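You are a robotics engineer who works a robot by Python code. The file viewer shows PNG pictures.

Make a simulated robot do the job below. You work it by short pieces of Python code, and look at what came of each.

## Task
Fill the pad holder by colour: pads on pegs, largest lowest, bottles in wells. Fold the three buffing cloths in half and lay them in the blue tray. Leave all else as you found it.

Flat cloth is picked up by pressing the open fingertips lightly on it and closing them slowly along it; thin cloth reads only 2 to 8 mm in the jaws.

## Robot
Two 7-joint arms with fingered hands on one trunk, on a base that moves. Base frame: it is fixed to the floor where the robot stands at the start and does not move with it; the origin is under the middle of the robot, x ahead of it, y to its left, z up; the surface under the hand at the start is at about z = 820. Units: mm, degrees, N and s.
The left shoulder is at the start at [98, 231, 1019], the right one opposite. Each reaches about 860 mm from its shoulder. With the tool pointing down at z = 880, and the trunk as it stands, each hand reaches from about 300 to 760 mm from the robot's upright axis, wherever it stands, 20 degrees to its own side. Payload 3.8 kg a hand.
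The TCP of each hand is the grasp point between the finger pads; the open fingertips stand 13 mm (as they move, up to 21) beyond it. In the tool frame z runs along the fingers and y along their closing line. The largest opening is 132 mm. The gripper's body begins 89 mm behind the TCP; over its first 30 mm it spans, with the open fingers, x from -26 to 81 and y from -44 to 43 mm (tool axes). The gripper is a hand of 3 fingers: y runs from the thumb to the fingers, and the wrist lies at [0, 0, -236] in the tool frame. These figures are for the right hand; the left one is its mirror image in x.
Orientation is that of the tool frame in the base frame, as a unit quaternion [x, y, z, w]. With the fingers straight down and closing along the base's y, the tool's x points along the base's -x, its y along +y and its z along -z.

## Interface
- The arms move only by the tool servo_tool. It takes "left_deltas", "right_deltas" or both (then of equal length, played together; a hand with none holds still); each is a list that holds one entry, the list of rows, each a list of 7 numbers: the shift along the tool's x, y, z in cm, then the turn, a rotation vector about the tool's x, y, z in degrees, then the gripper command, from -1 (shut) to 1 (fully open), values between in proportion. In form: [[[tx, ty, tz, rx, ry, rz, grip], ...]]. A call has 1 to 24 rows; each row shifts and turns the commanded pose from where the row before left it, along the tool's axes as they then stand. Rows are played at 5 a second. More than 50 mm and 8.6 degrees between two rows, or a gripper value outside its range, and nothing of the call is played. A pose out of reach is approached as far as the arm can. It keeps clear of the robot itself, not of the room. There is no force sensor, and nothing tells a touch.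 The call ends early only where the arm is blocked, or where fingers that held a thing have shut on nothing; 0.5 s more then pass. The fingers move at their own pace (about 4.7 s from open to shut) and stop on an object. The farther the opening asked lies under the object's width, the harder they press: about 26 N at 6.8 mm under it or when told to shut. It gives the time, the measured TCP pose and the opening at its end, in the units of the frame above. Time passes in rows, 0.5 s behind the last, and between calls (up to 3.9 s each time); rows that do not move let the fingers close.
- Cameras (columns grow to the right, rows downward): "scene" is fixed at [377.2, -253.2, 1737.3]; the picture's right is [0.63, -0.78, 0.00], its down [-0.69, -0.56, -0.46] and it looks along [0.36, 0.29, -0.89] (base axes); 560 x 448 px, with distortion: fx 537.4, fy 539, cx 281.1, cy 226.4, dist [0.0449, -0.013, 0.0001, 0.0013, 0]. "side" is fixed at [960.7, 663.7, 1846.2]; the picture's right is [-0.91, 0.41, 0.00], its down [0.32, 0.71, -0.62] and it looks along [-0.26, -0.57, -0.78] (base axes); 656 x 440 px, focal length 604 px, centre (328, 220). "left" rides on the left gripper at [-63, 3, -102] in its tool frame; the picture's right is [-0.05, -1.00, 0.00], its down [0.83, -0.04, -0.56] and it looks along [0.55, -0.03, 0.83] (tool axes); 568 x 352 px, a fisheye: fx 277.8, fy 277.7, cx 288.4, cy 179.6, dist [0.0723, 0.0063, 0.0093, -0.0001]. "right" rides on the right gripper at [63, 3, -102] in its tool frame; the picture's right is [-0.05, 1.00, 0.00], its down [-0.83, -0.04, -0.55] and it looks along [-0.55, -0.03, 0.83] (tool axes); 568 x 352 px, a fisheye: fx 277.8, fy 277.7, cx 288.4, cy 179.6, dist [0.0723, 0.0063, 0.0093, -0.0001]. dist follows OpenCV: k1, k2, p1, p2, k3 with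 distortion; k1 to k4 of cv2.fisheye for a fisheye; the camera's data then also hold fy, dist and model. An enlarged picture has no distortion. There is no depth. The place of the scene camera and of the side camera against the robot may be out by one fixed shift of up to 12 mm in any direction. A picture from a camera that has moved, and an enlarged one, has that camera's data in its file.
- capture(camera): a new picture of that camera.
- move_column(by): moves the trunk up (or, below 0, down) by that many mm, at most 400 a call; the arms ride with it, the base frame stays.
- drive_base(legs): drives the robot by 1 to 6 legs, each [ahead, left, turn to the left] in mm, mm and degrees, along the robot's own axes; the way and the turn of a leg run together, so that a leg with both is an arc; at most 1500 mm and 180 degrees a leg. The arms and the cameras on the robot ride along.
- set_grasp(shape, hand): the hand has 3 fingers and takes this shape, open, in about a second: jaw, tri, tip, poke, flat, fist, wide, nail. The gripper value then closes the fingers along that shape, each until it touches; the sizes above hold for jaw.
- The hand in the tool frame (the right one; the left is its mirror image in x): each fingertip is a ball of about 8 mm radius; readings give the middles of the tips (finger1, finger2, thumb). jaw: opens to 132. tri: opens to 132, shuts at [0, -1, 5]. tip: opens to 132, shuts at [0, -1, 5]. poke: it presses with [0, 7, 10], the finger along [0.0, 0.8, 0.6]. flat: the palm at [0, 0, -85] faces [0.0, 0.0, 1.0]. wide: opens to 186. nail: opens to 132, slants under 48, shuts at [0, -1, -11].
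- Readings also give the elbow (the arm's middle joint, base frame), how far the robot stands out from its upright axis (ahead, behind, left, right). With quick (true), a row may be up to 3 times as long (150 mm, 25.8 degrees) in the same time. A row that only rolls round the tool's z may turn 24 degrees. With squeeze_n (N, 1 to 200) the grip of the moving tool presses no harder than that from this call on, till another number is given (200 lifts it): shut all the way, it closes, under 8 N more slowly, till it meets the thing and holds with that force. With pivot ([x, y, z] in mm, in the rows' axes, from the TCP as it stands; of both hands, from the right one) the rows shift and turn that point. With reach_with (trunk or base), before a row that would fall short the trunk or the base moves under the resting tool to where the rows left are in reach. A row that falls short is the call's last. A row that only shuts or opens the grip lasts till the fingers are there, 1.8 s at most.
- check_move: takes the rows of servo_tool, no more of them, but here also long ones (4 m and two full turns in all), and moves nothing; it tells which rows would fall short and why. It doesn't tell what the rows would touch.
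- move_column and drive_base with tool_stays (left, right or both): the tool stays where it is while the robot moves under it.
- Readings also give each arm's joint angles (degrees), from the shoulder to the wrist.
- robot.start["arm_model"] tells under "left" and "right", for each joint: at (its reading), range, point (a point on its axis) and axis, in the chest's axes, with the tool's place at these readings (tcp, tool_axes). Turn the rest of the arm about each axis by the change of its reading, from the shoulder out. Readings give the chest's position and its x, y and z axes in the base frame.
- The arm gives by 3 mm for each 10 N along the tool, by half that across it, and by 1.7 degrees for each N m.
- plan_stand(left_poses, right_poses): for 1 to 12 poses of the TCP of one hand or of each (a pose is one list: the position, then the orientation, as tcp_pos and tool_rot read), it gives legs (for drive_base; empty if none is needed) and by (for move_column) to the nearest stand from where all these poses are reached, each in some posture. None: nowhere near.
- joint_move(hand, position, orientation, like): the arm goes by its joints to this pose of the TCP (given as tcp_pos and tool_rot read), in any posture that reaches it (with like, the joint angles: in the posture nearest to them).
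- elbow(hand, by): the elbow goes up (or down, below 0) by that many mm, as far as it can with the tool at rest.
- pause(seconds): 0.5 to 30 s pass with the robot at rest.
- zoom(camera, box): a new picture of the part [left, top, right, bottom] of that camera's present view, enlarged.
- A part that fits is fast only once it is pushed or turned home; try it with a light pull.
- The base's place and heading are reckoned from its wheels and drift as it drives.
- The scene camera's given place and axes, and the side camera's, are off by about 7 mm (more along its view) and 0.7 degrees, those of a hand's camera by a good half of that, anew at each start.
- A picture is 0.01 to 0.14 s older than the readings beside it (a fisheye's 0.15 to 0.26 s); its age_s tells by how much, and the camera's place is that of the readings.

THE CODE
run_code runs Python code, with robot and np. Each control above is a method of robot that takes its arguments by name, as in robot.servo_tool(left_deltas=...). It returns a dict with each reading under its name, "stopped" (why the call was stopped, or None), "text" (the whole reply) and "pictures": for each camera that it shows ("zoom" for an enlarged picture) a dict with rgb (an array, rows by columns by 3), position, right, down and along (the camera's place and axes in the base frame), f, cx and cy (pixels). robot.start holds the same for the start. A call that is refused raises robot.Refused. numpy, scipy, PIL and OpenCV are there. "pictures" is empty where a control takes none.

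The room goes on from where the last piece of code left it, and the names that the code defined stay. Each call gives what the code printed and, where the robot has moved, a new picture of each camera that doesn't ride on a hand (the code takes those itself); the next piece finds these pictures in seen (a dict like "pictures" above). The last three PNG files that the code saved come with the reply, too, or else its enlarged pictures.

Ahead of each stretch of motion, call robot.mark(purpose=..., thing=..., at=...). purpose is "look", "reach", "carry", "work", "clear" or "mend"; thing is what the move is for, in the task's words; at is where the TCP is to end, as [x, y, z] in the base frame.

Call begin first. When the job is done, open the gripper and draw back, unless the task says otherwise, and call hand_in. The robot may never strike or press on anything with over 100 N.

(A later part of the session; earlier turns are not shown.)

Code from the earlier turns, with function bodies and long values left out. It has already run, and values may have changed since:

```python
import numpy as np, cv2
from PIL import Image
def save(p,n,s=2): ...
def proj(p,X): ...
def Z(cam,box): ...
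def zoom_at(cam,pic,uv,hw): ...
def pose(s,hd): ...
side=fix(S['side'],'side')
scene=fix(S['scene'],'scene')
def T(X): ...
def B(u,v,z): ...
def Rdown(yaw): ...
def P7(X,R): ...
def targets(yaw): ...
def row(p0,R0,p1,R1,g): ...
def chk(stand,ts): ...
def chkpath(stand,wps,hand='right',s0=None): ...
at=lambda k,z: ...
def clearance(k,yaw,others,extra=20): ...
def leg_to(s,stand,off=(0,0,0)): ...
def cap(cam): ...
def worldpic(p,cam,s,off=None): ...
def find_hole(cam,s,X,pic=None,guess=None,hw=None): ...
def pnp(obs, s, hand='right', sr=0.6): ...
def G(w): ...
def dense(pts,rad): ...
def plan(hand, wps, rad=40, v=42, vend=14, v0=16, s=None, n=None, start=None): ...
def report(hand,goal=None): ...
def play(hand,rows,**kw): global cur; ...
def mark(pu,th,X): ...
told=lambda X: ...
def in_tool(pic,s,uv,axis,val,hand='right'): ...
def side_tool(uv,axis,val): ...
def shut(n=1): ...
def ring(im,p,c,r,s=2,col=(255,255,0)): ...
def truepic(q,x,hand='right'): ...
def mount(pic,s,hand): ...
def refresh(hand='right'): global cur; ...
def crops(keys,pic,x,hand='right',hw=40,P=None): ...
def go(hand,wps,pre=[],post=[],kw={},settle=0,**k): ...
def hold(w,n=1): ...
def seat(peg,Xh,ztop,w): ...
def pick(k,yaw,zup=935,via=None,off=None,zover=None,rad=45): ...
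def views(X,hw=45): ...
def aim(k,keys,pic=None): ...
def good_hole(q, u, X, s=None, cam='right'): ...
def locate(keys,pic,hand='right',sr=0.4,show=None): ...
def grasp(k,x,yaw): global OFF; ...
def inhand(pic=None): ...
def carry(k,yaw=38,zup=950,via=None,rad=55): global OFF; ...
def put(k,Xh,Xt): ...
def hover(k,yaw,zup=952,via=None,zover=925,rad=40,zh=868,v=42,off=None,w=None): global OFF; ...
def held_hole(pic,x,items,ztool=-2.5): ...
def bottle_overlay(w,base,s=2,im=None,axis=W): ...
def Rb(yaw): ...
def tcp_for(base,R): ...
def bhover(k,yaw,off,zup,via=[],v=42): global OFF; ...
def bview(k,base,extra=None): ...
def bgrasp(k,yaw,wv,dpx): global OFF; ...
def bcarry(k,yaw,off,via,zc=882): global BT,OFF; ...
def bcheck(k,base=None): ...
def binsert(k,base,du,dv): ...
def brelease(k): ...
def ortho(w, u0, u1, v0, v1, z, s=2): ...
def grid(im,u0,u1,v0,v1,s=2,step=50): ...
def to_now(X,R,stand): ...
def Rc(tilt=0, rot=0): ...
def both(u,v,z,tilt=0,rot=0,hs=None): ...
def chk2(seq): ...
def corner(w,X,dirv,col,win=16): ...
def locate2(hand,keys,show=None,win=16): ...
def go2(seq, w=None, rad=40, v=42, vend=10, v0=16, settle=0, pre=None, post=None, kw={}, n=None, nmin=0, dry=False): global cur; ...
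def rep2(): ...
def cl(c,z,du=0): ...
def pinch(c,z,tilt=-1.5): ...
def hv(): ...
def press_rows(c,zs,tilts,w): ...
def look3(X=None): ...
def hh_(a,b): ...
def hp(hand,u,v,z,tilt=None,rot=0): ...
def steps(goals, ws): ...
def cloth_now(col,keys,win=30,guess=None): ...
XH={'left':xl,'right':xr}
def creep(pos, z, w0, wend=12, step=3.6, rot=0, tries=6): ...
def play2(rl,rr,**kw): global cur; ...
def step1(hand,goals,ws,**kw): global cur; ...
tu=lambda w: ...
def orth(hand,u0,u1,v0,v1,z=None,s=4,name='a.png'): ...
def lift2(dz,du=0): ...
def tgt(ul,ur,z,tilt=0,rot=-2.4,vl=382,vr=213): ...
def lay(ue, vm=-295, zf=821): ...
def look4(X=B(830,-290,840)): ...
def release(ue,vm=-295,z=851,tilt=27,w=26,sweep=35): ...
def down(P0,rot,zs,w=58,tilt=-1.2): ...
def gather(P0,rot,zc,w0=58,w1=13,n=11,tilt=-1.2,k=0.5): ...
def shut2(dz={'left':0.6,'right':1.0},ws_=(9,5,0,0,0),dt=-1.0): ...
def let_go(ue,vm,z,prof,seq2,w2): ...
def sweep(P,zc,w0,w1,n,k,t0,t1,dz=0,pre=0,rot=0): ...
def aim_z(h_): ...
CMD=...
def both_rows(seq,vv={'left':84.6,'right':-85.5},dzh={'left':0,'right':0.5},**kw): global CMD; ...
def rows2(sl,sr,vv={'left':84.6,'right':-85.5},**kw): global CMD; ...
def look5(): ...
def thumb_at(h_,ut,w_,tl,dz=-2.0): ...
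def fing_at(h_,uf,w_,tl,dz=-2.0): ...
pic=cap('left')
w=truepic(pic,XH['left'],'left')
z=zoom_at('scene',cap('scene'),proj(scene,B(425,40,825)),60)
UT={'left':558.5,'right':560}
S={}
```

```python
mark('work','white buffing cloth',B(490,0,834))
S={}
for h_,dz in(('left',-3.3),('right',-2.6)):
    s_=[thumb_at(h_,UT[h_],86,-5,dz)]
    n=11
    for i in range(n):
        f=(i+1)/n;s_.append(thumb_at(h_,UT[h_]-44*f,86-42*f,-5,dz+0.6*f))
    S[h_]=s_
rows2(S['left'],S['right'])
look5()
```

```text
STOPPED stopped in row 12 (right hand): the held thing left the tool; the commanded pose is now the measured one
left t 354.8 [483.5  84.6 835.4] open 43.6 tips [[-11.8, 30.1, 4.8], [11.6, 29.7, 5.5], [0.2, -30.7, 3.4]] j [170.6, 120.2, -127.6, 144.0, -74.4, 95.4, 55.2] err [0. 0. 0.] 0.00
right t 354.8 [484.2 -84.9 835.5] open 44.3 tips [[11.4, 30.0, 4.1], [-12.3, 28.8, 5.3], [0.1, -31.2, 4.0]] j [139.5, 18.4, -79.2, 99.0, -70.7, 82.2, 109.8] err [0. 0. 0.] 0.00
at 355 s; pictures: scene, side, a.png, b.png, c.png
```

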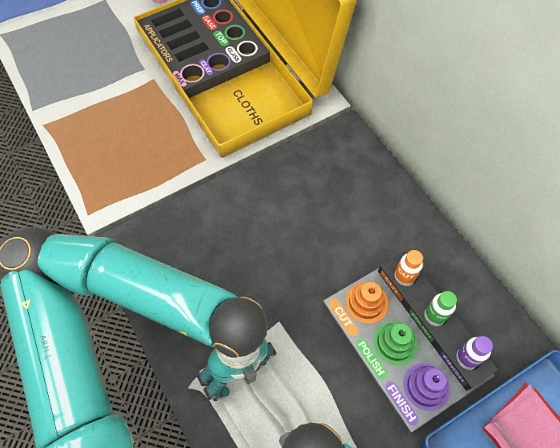

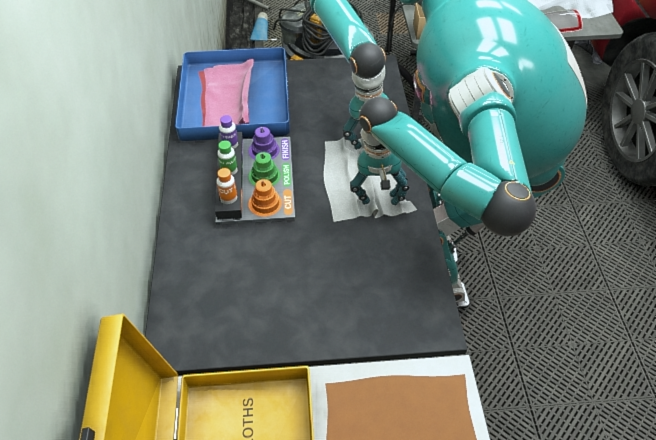

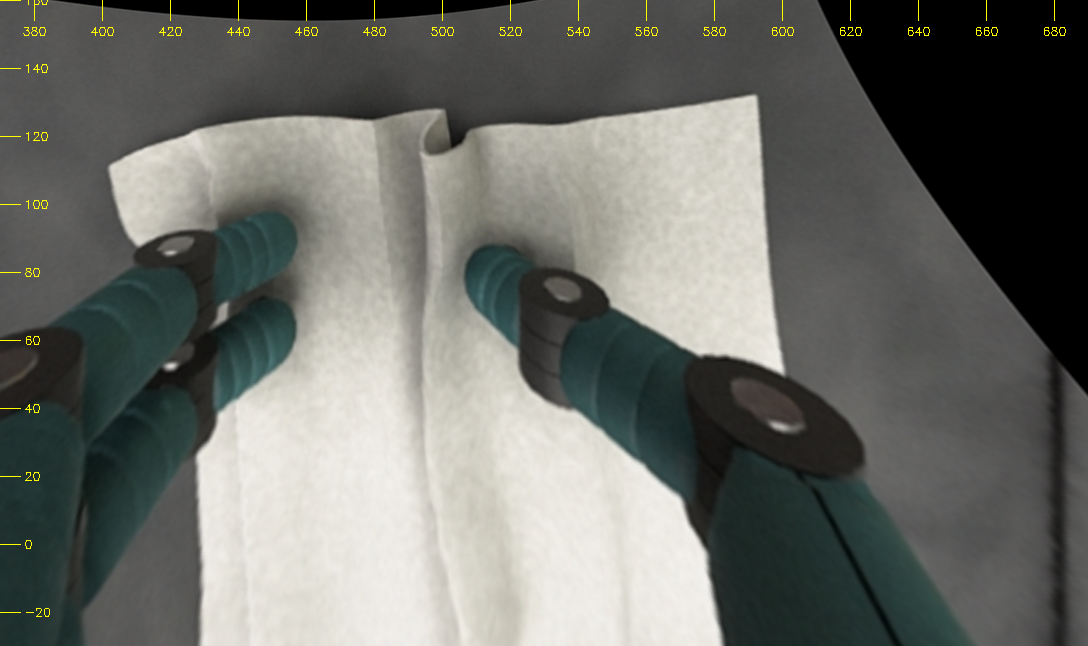

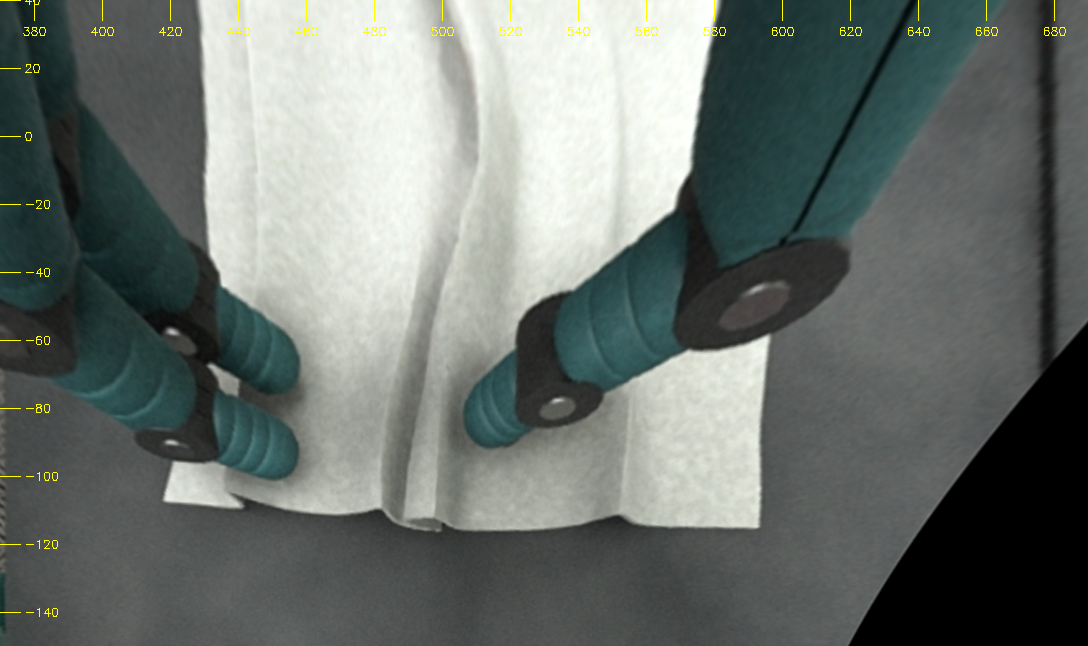

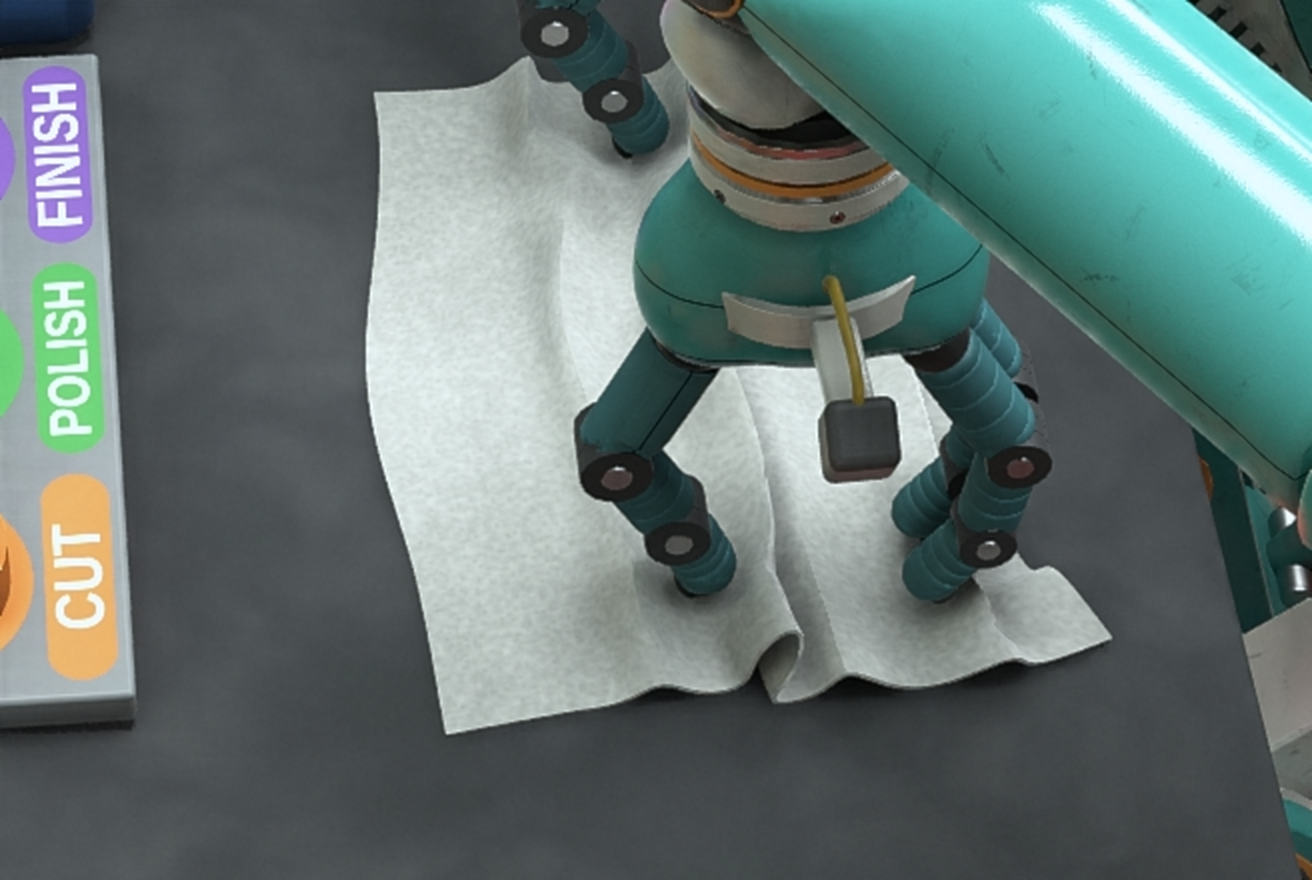

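```python
mark('work','white buffing cloth',B(498,0,833))
n=9
sl=[thumb_at('left',514-1.5*(i+1)/n,44-33*(i+1)/n,-5+3.2*((i+1)/n)**1.5,-0.3-0.7*(i+1)/n) for i in range(n)]
sl=[thumb_at('left',514,44,-5,-0.3)]+sl
ut=[515,511.5,508,505.5,505,505,505,505,505,505]
sr=[thumb_at('right',ut[0],44,-5,-2.4)]+[thumb_at('right',ut[i+1],44-33*(i+1)/n,-5+3.2*((i+1)/n)**1.5,-2.4 if i<3 else -1.2) for i in range(n)]
rows2(sl,sr)
look5()
```

```text
left t 357.4 [498.7  84.9 831.4] open 9.7 tips [[-11.6, 8.3, 2.9], [11.9, 9.5, 3.5], [-0.3, -5.6, 0.5]] j [168.1, 119.8, -126.2, 143.7, -77.2, 92.4, 54.6] err [ 0.5  0.3 -0.7] 0.27
right t 357.4 [490.9 -85.4 831.9] open 7.9 tips [[11.7, 9.2, 2.9], [-12.5, 9.1, 4.0], [-0.7, -7.2, 1.0]] j [140.3, 18.3, -80.2, 99.9, -72.8, 81.9, 110.7] err [ 0.2  0.1 -0.5] 0.12
at 358 s; pictures: scene, side, a.png, b.png, c.png
```

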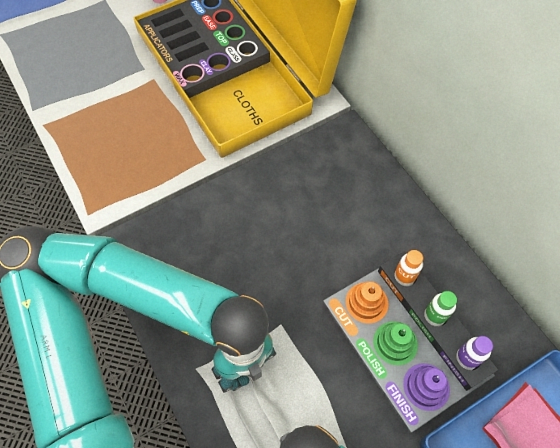

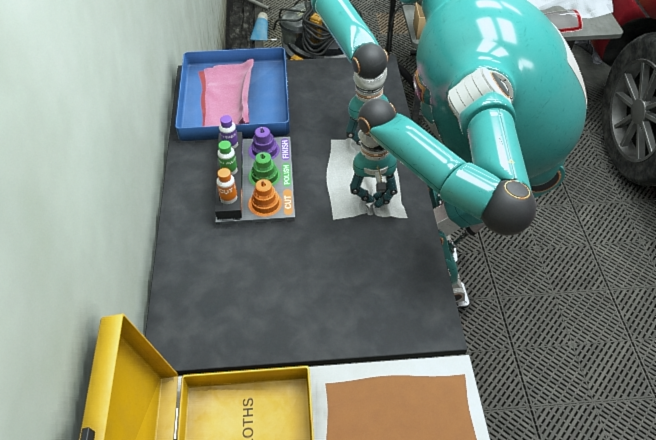

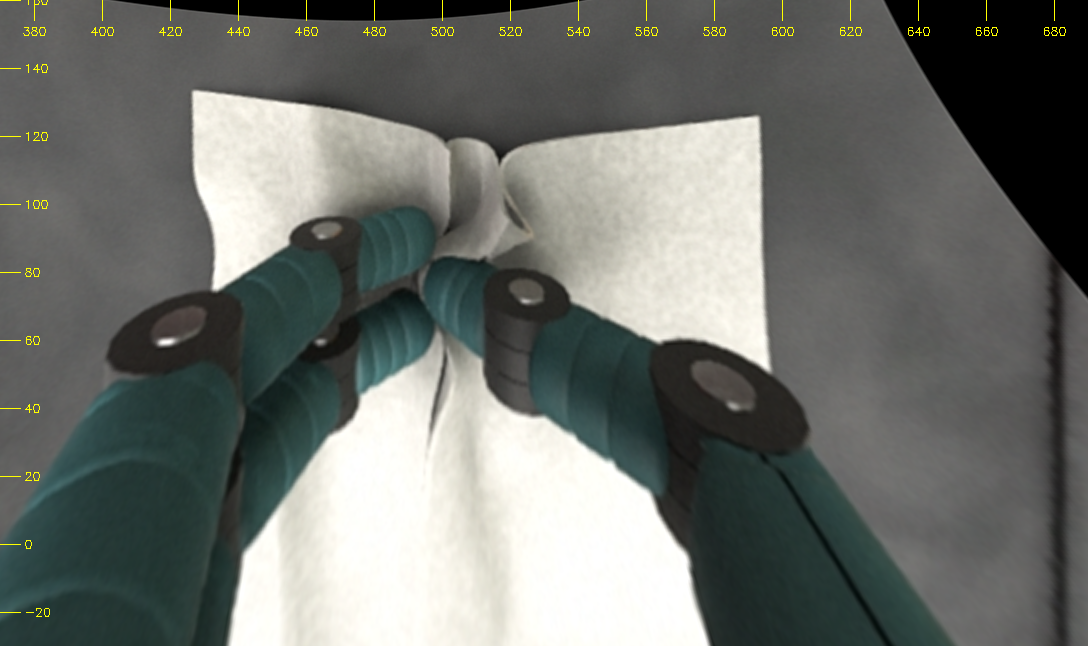

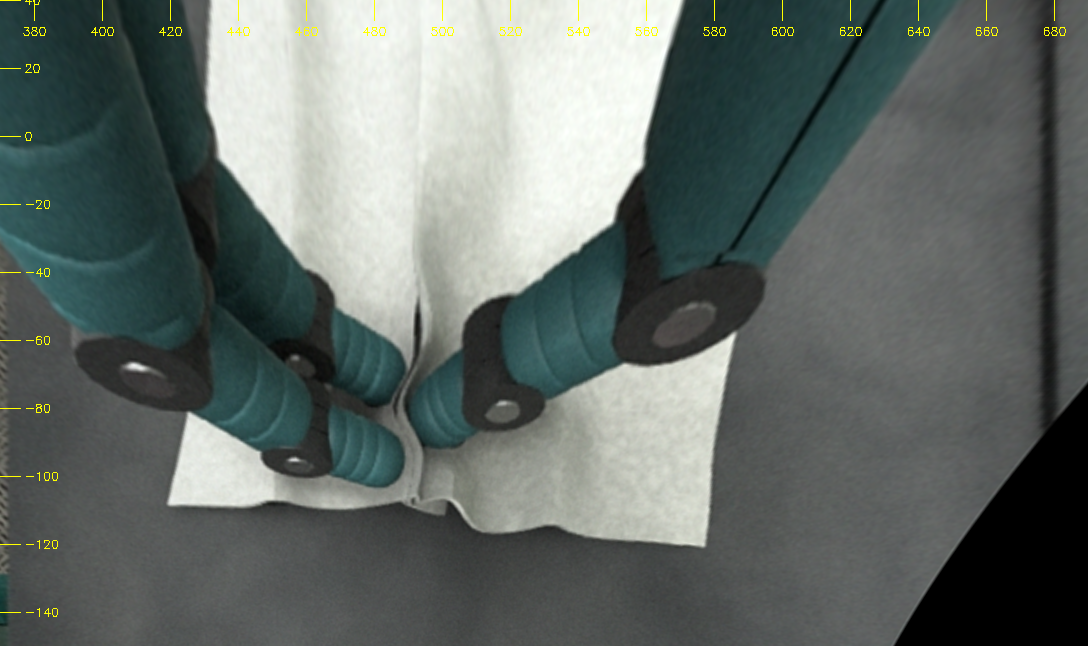

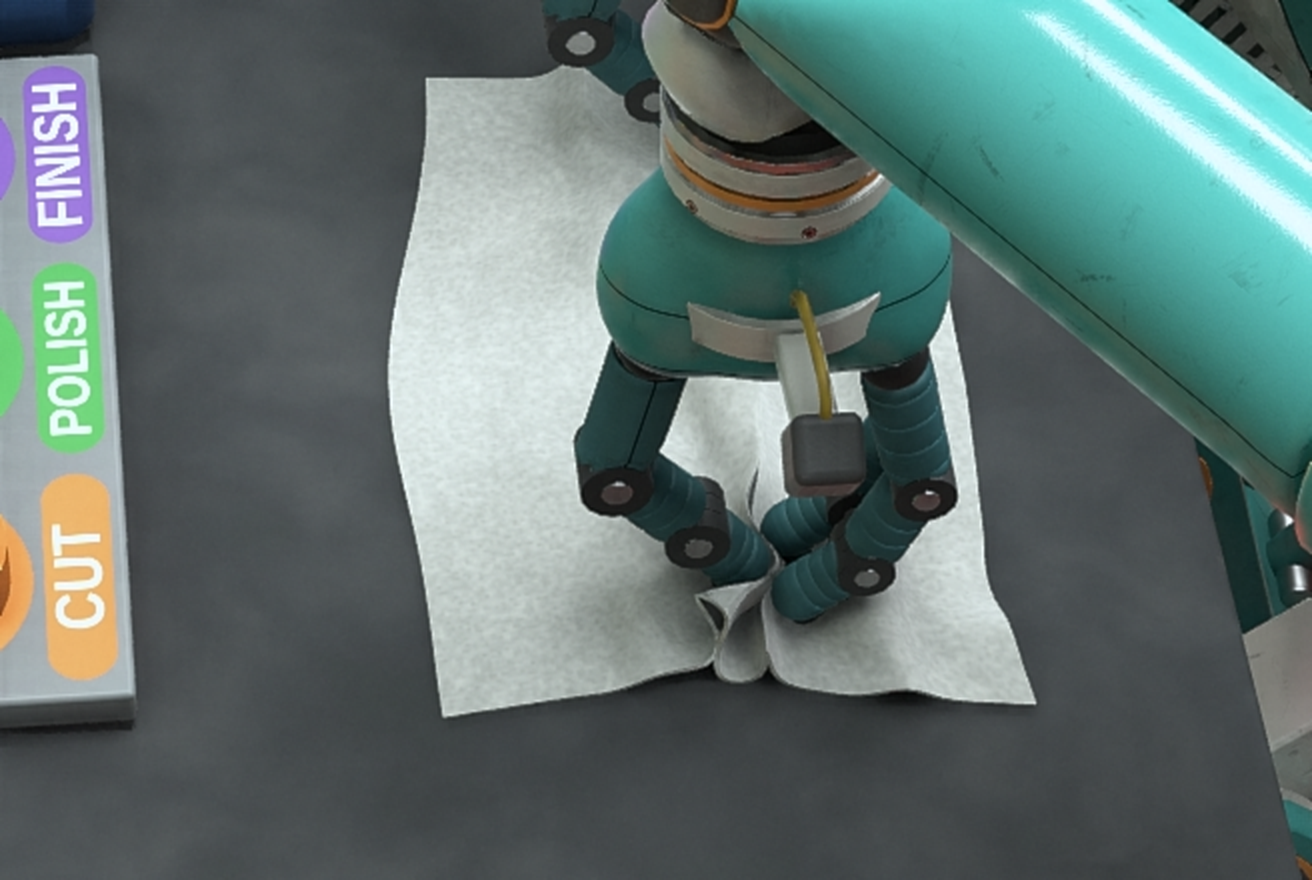

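```python
ims=[Z('left',[230,60,360,230])['rgb'],Z('right',[230,60,360,230])['rgb']]
print([i.shape for i in ims])
Image.fromarray(np.hstack(ims)).save('a.png')
def test(h_,sq):
    C=CMD[h_];r=[]
    for u,z,tl,w_ in sq:
        g=hp(h_,u,{'left':84.6,'right':-85.5}[h_],z,tilt=tl);r.append([float(a) for a in row(*C,*g,G(w_))]);C=g
    return robot.check_move(**{h_+'_deltas':[r]})['text']
print(test('left',[fing_at('left',490,12,1.5),fing_at('left',458,44,1.5)]))
```

```text
[(568, 568, 3), (568, 568, 3)]
left hand would fall short: row 1, 2 (row 1: joint 1, 4 at its end (1 is at the shoulder); short by 5.0 mm and 3.0 degrees; another posture of the arm reaches the last pose; with reach_with the robot looks for a place from which the rows are in reach)
left fingertips at the last pose, as now bent (base frame): [[486.0, -66.0, 827.0], [478.0, -89.0, 827.0], [497.0, -83.0, 830.0]]
at 358 s; pictures: scene, side, a.png
```

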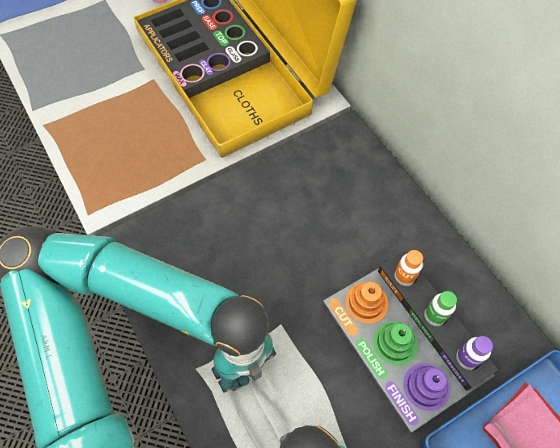

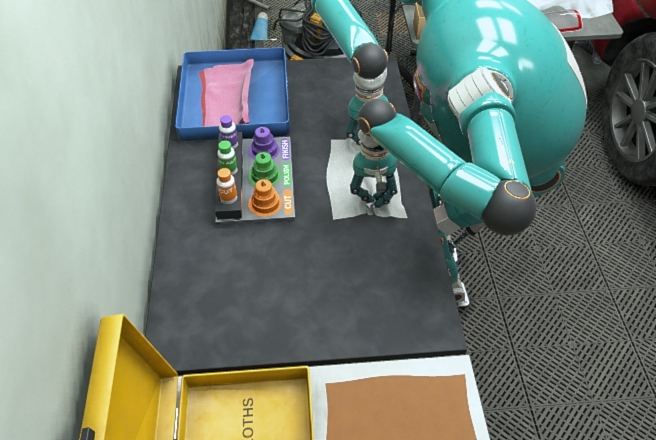

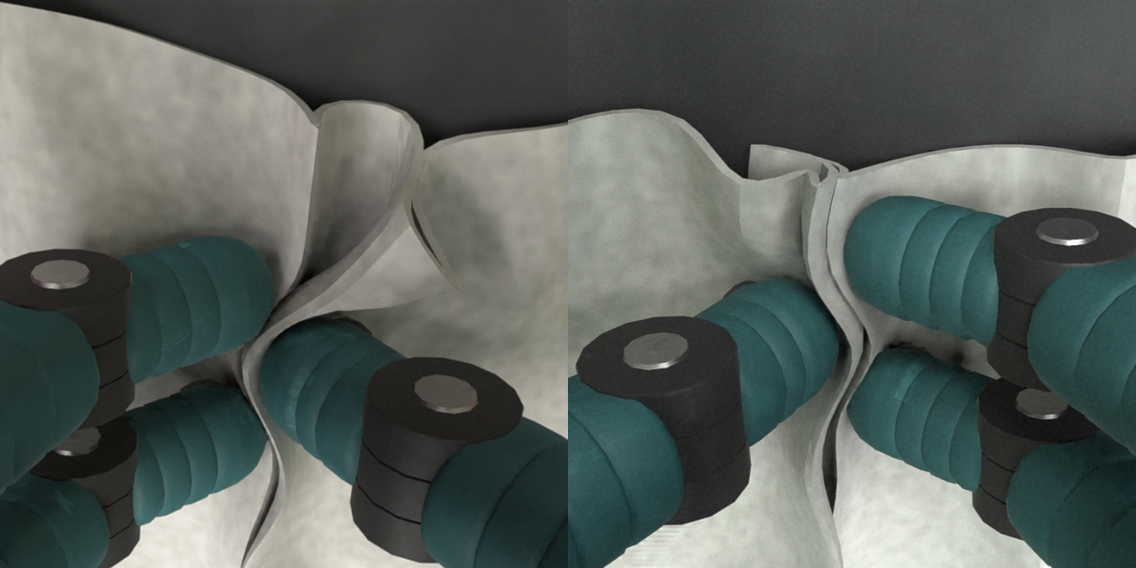

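```python
mark('mend','white buffing cloth',B(495,0,832))
cur=robot.move_column(by=50,tool_stays='both');print(cur['stopped'],cur['chest position'])
CMD={h_:pose(cur,h_) for h_ in CMD};rep2()
print(test('left',[fing_at('left',490,12,1.5),fing_at('left',456,46,2)]))
look5()
```

```text
None [135.5, -295.2, 1046.8]
left t 359.4 [498.3  84.4 832.1] open 3.2 tips [[-11.9, 9.8, 4.8], [12.3, 10.1, 5.0], [0.7, -7.5, 3.3]] j [166.7, 116.2, -141.1, 143.0, -86.0, 82.3, 54.5] err [0. 0. 0.] 0.00
right t 359.4 [491.2 -85.5 832.5] open 6.1 tips [[12.6, 8.5, 4.6], [-11.9, 8.0, 4.9], [-0.2, -9.6, 3.0]] j [134.1, 16.4, -84.7, 99.6, -76.8, 77.4, 110.1] err [0. 0. 0.] 0.00
left hand would fall short: row 2 (row 2: joint 1, 4 at its end (1 is at the shoulder); short by 19.0 mm and 1.0 degrees; another posture of the arm reaches the last pose; with reach_with the robot looks for a place from which the rows are in reach)
left fingertips at the last pose, as now bent (base frame): [[484.0, -65.0, 826.0], [476.0, -88.0, 826.0], [496.0, -83.0, 829.0]]
at 359 s; pictures: scene, side, a.png, b.png, c.png
```

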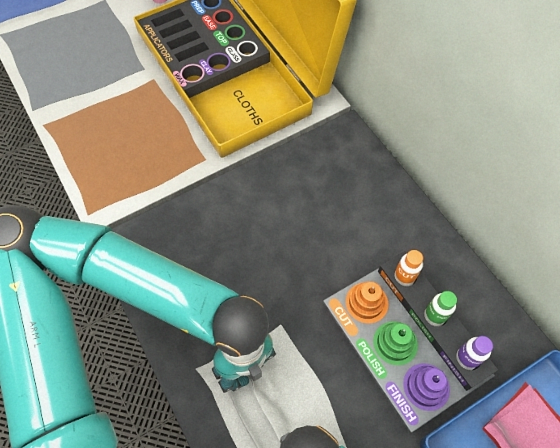

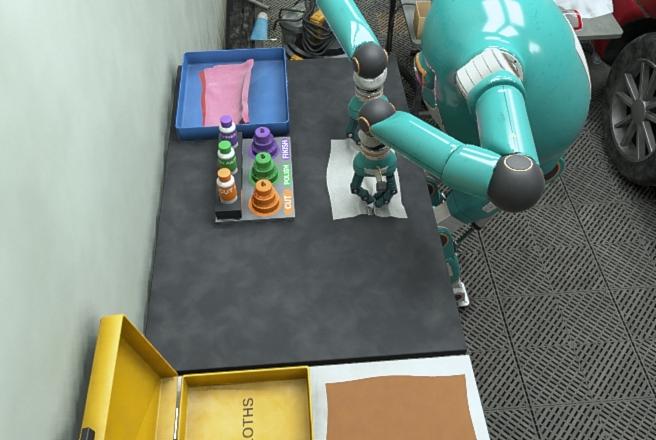

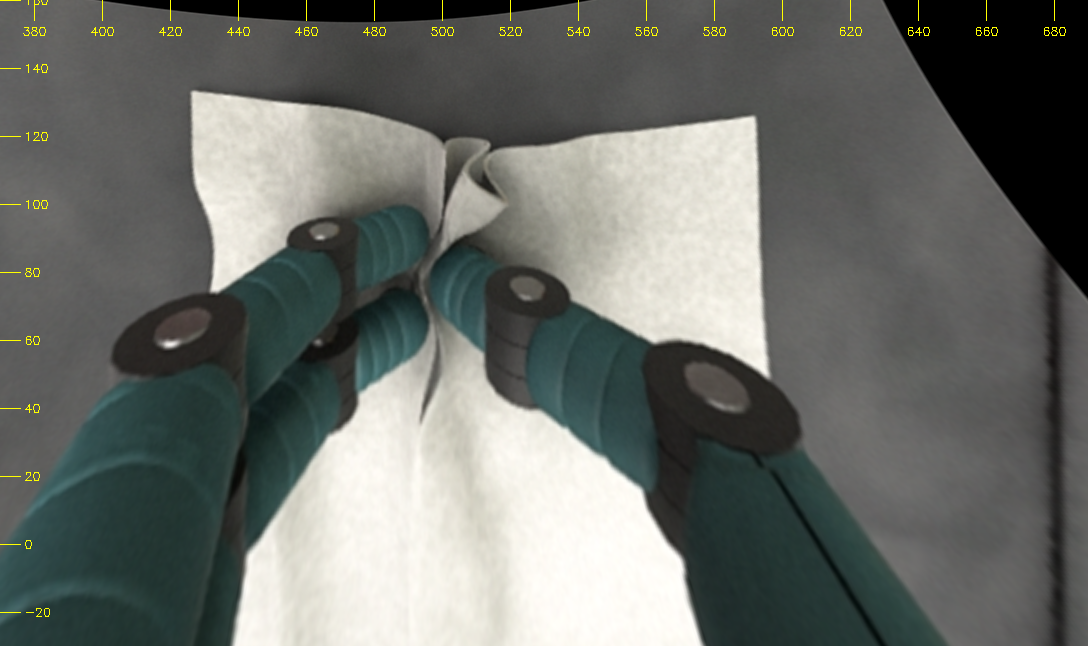

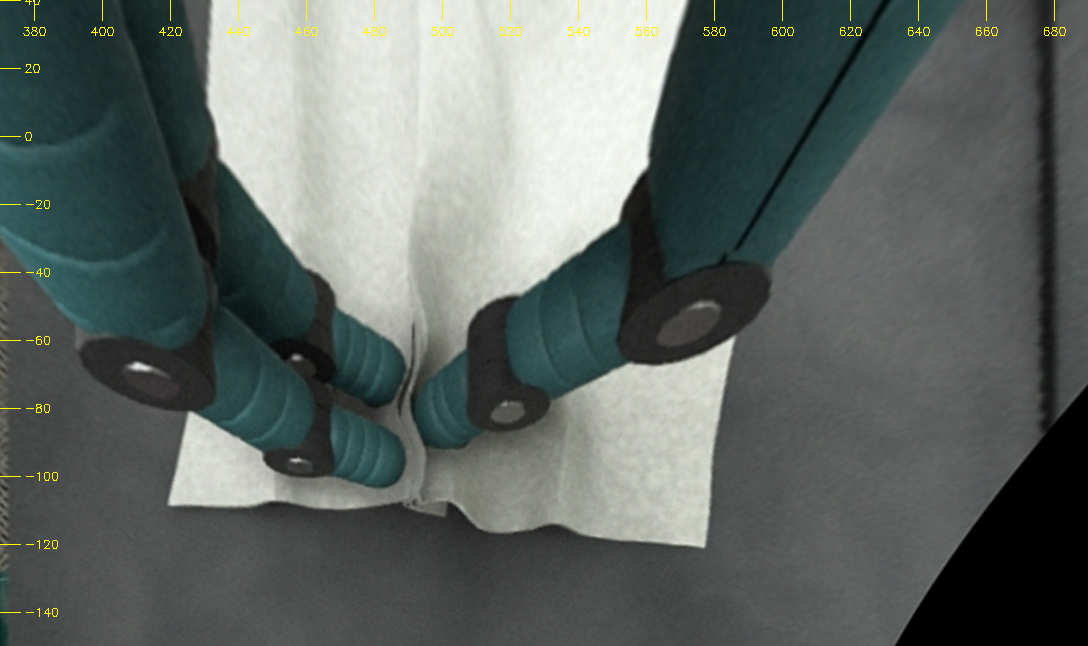

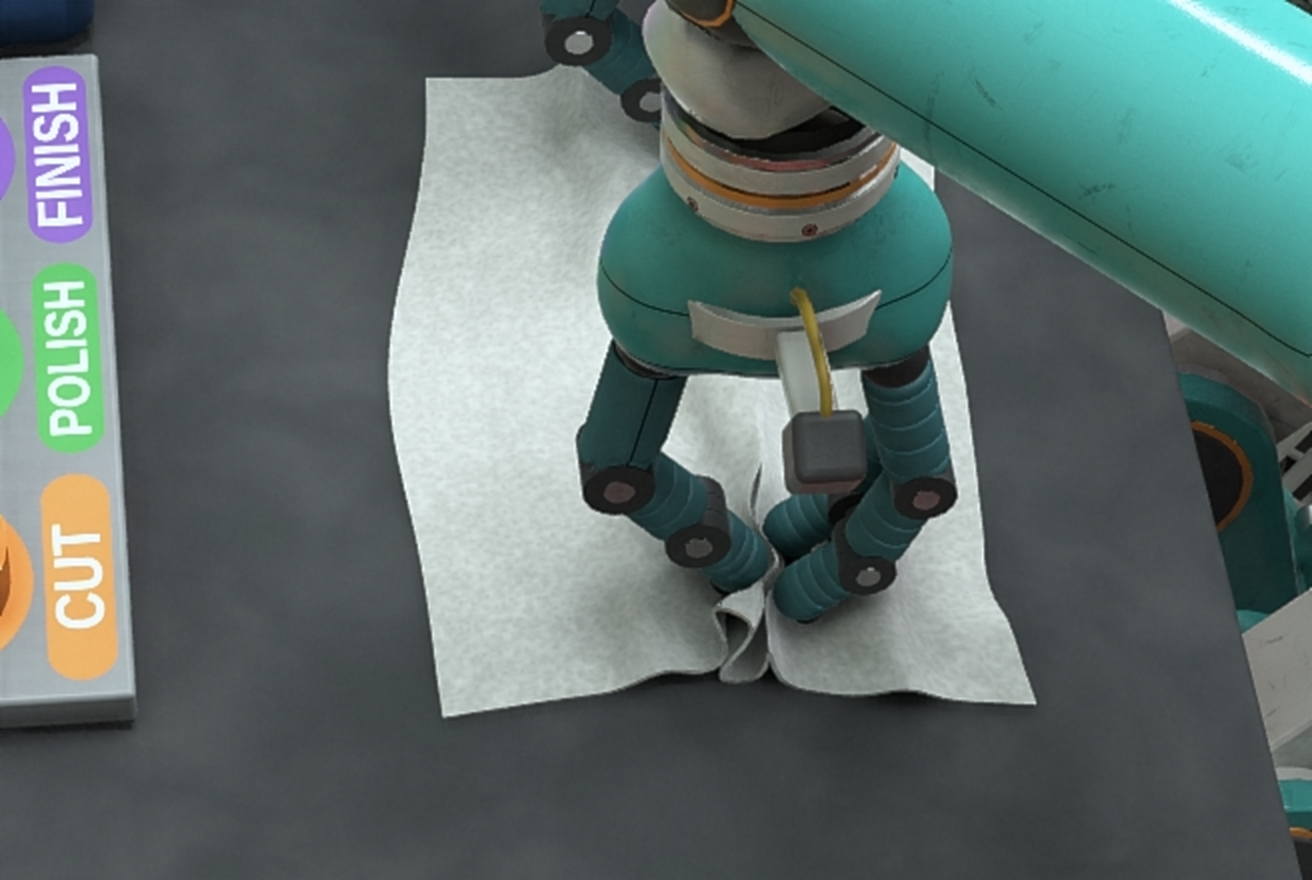

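```python
mark('mend','white buffing cloth',B(499,0,832))
n=12
def dragout(h_,u0):
    s_=[]
    for i in range(n):
        w_=12+64*(i+1)/n;tl=min(1.3,-1.8+1.1*(i+1));s_.append(fing_at(h_,u0-33*max(0,(i-0.5)/(n-1.5)),w_,tl,-2.3 if h_=='left' else -2.0))
    return s_
sl=dragout('left',486.5);sr=dragout('right',480)
print(np.round(sl,1)[[0,1,2,5,-1]]);print(test('left',sl)[:200])
```

```text
[[503.5 830.6  -0.7  17.3]
 [504.5 830.9   0.4  22.7]
 [504.  831.3   1.3  28. ]
 [502.5 831.5   1.3  44. ]
 [499.7 831.9   1.3  76. ]]
every row is in reach
left fingertips at the last pose, as now bent (base frame): [[496.0, -70.0, 826.0], [487.0, -92.0, 826.0], [508.0, -87.0, 829.0]]
at 359 s; pictures: scene, side
```

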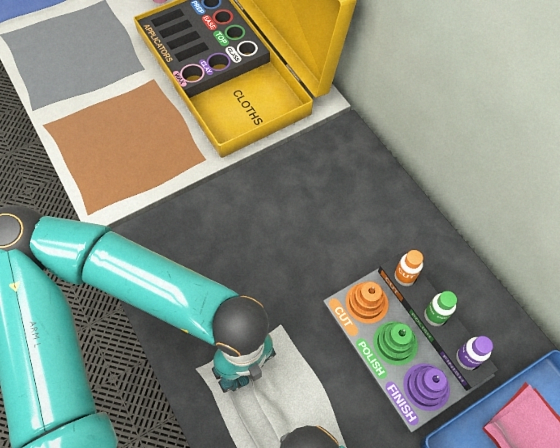

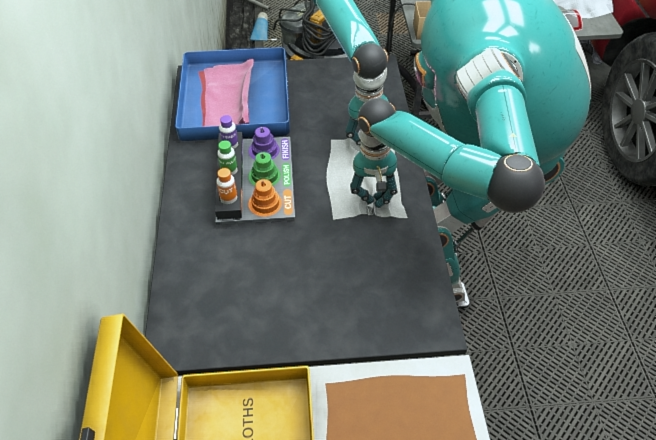

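```python
sl=[(u,z+0.5,t,w) for u,z,t,w in sl];sr=[(u,z+0.2,t,w) for u,z,t,w in sr]
rows2(sl,sr)
look5()
```

```text
left t 364.0 [503.7  85.  832.8] open 76.0 tips [[-11.6, 49.8, 4.9], [11.4, 52.6, 5.0], [0.1, -40.2, 4.2]] j [168.0, 117.8, -142.2, 143.7, -88.4, 82.0, 54.6] err [4.  0.4 0.4] 1.05
right t 364.0 [494.6 -85.3 834.3] open 77.8 tips [[12.2, 47.7, 5.4], [-11.7, 46.1, 4.6], [-0.2, -46.7, 4.1]] j [135.2, 16.0, -85.4, 100.5, -78.6, 77.3, 112.0] err [1.4 0.2 1.4] 0.56
at 365 s; pictures: scene, side, a.png, b.png, c.png
```

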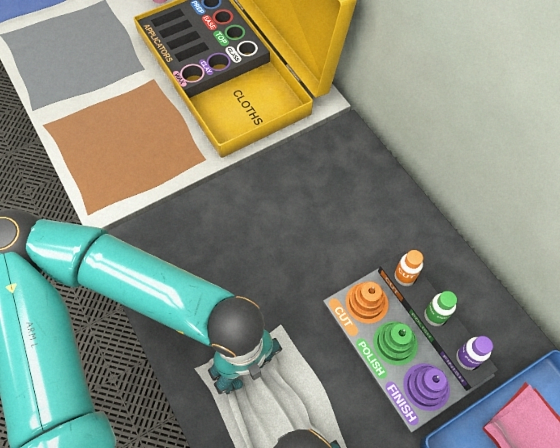

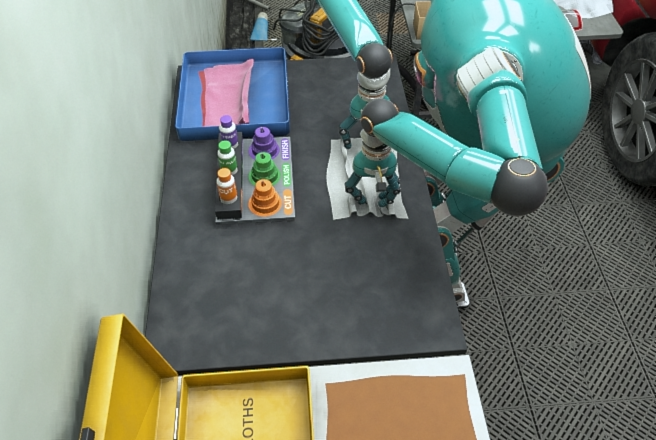

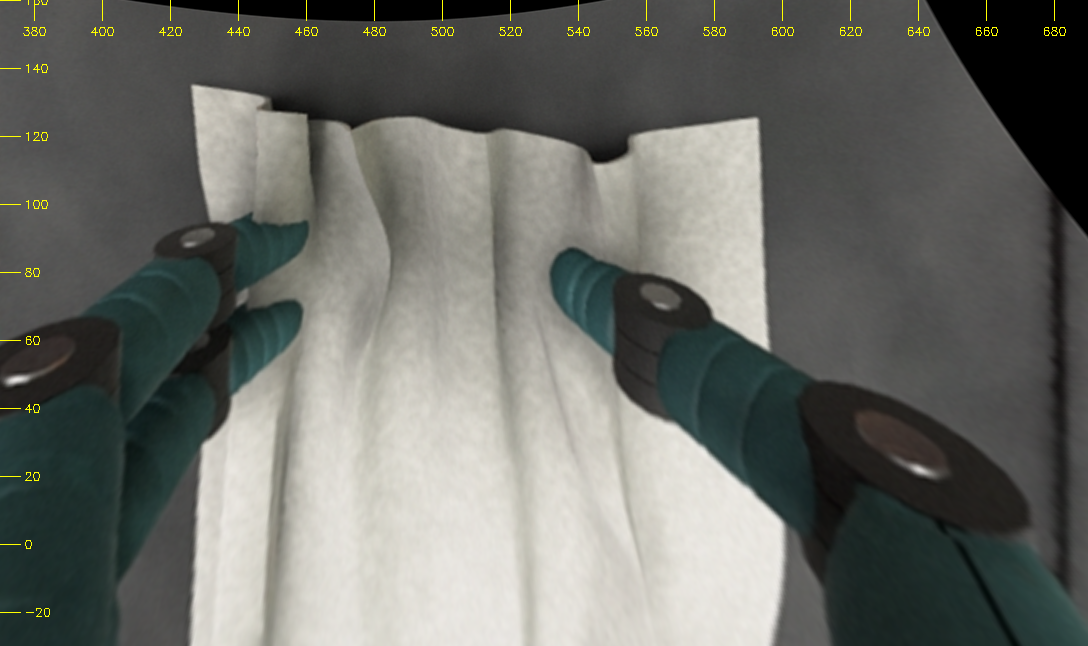

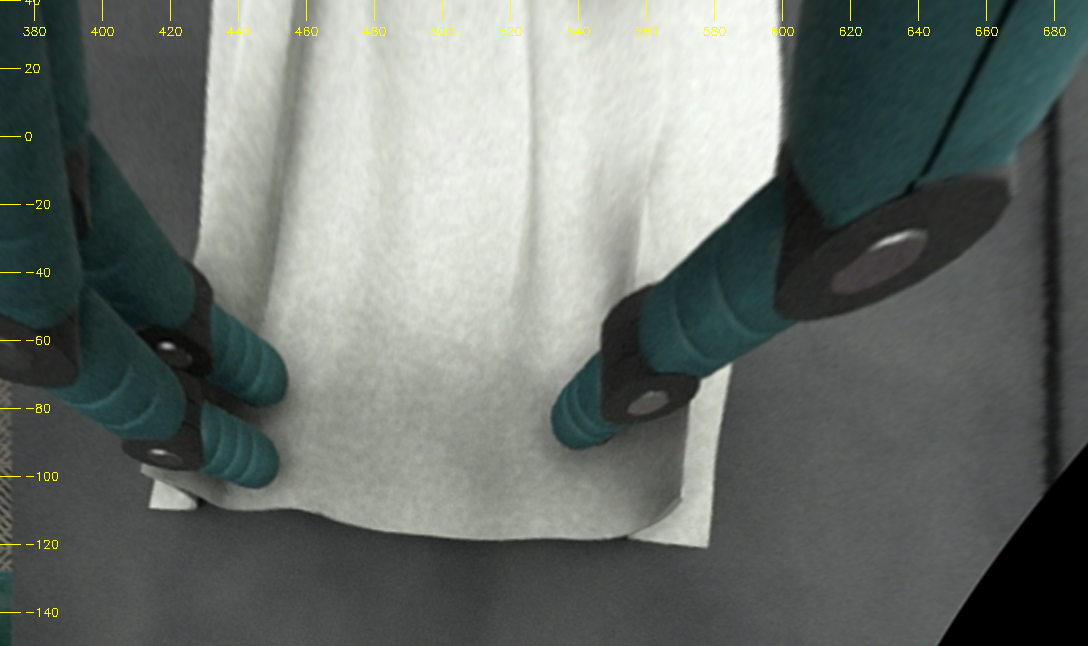

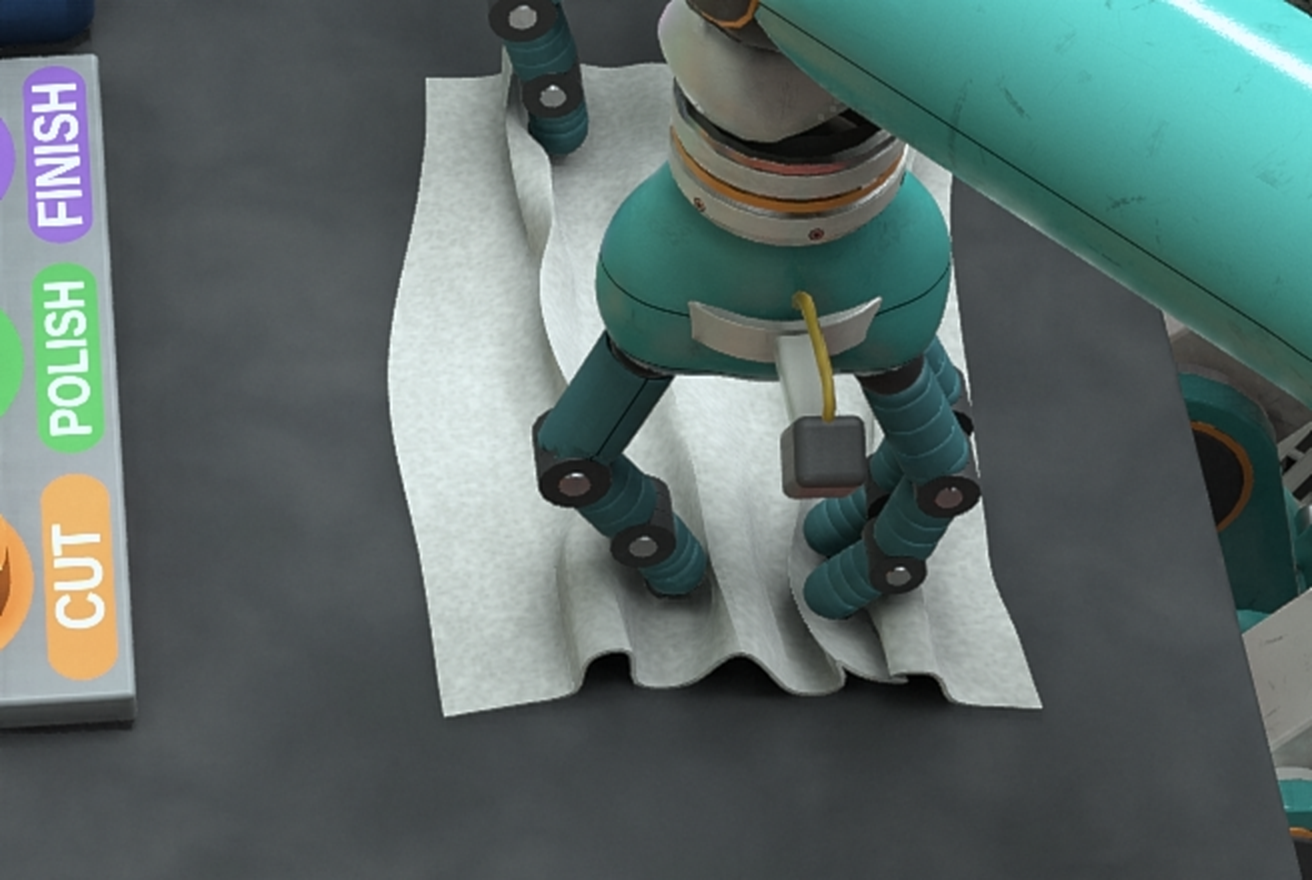

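```python
print(cur['text'][:900])
c2=robot.capture(camera='left');print(c2['text'][:900])
cur={**cur,**{k:v for k,v in c2.items() if k not in('pictures','text','stopped')}}
rep2();look5()
```

```text
clock: 364.0
left_tcp_pos: [504.6, -85.7, 833.8]
left_tool_rot: [-0.569, 0.822, -0.004, -0.001]
left_grip_width: 76.0
left_shape: jaw
left_fingertips: [[-11.6, 49.8, 4.9], [11.4, 52.6, 5.0], [0.1, -40.2, 4.2]]
left_joint angles: [168.0, 117.8, -142.2, 143.7, -88.4, 82.0, 54.6]
left_elbow: [400.0, 194.1, 1107.8]
right_tcp_pos: [439.8, -246.9, 835.6]
right_tool_rot: [-0.569, 0.823, -0.006, 0.003]
right_grip_width: 77.8
right_shape: jaw
right_fingertips: [[12.2, 47.7, 5.4], [-11.7, 46.1, 4.6], [-0.2, -46.7, 4.1]]
right_joint angles: [135.2, 16.0, -85.4, 100.5, -78.6, 77.3, 112.0]
right_elbow: [413.0, -537.0, 1134.0]
left joints allow a turn about the tool's z of: [220.0, -110.0]
right joints allow a turn about the tool's z of: [60.0, -280.0]
trunk travel left (down, up): [-349.0, 132.0]
robot x, y, heading: [93.0, -279.7, -20.4]
stands out: [460.0, 280.0, 620.0, 310.0]
chest position: [135.
taken
left t 364.0 [503.7  85.  832.8] open 76.0 tips [[-11.6, 49.8, 4.9], [11.4, 52.6, 5.0], [0.1, -40.2, 4.2]] j [168.0, 117.8, -142.2, 143.7, -88.4, 82.0, 54.6] err [4.  0.4 0.4] 1.05
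right t 364.0 [494.6 -85.3 834.3] open 77.8 tips [[12.2, 47.7, 5.4], [-11.7, 46.1, 4.6], [-0.2, -46.7, 4.1]] j [135.2, 16.0, -85.4, 100.5, -78.6, 77.3, 112.0] err [1.4 0.2 1.4] 0.56
at 365 s; pictures: a.png, b.png, c.png
```

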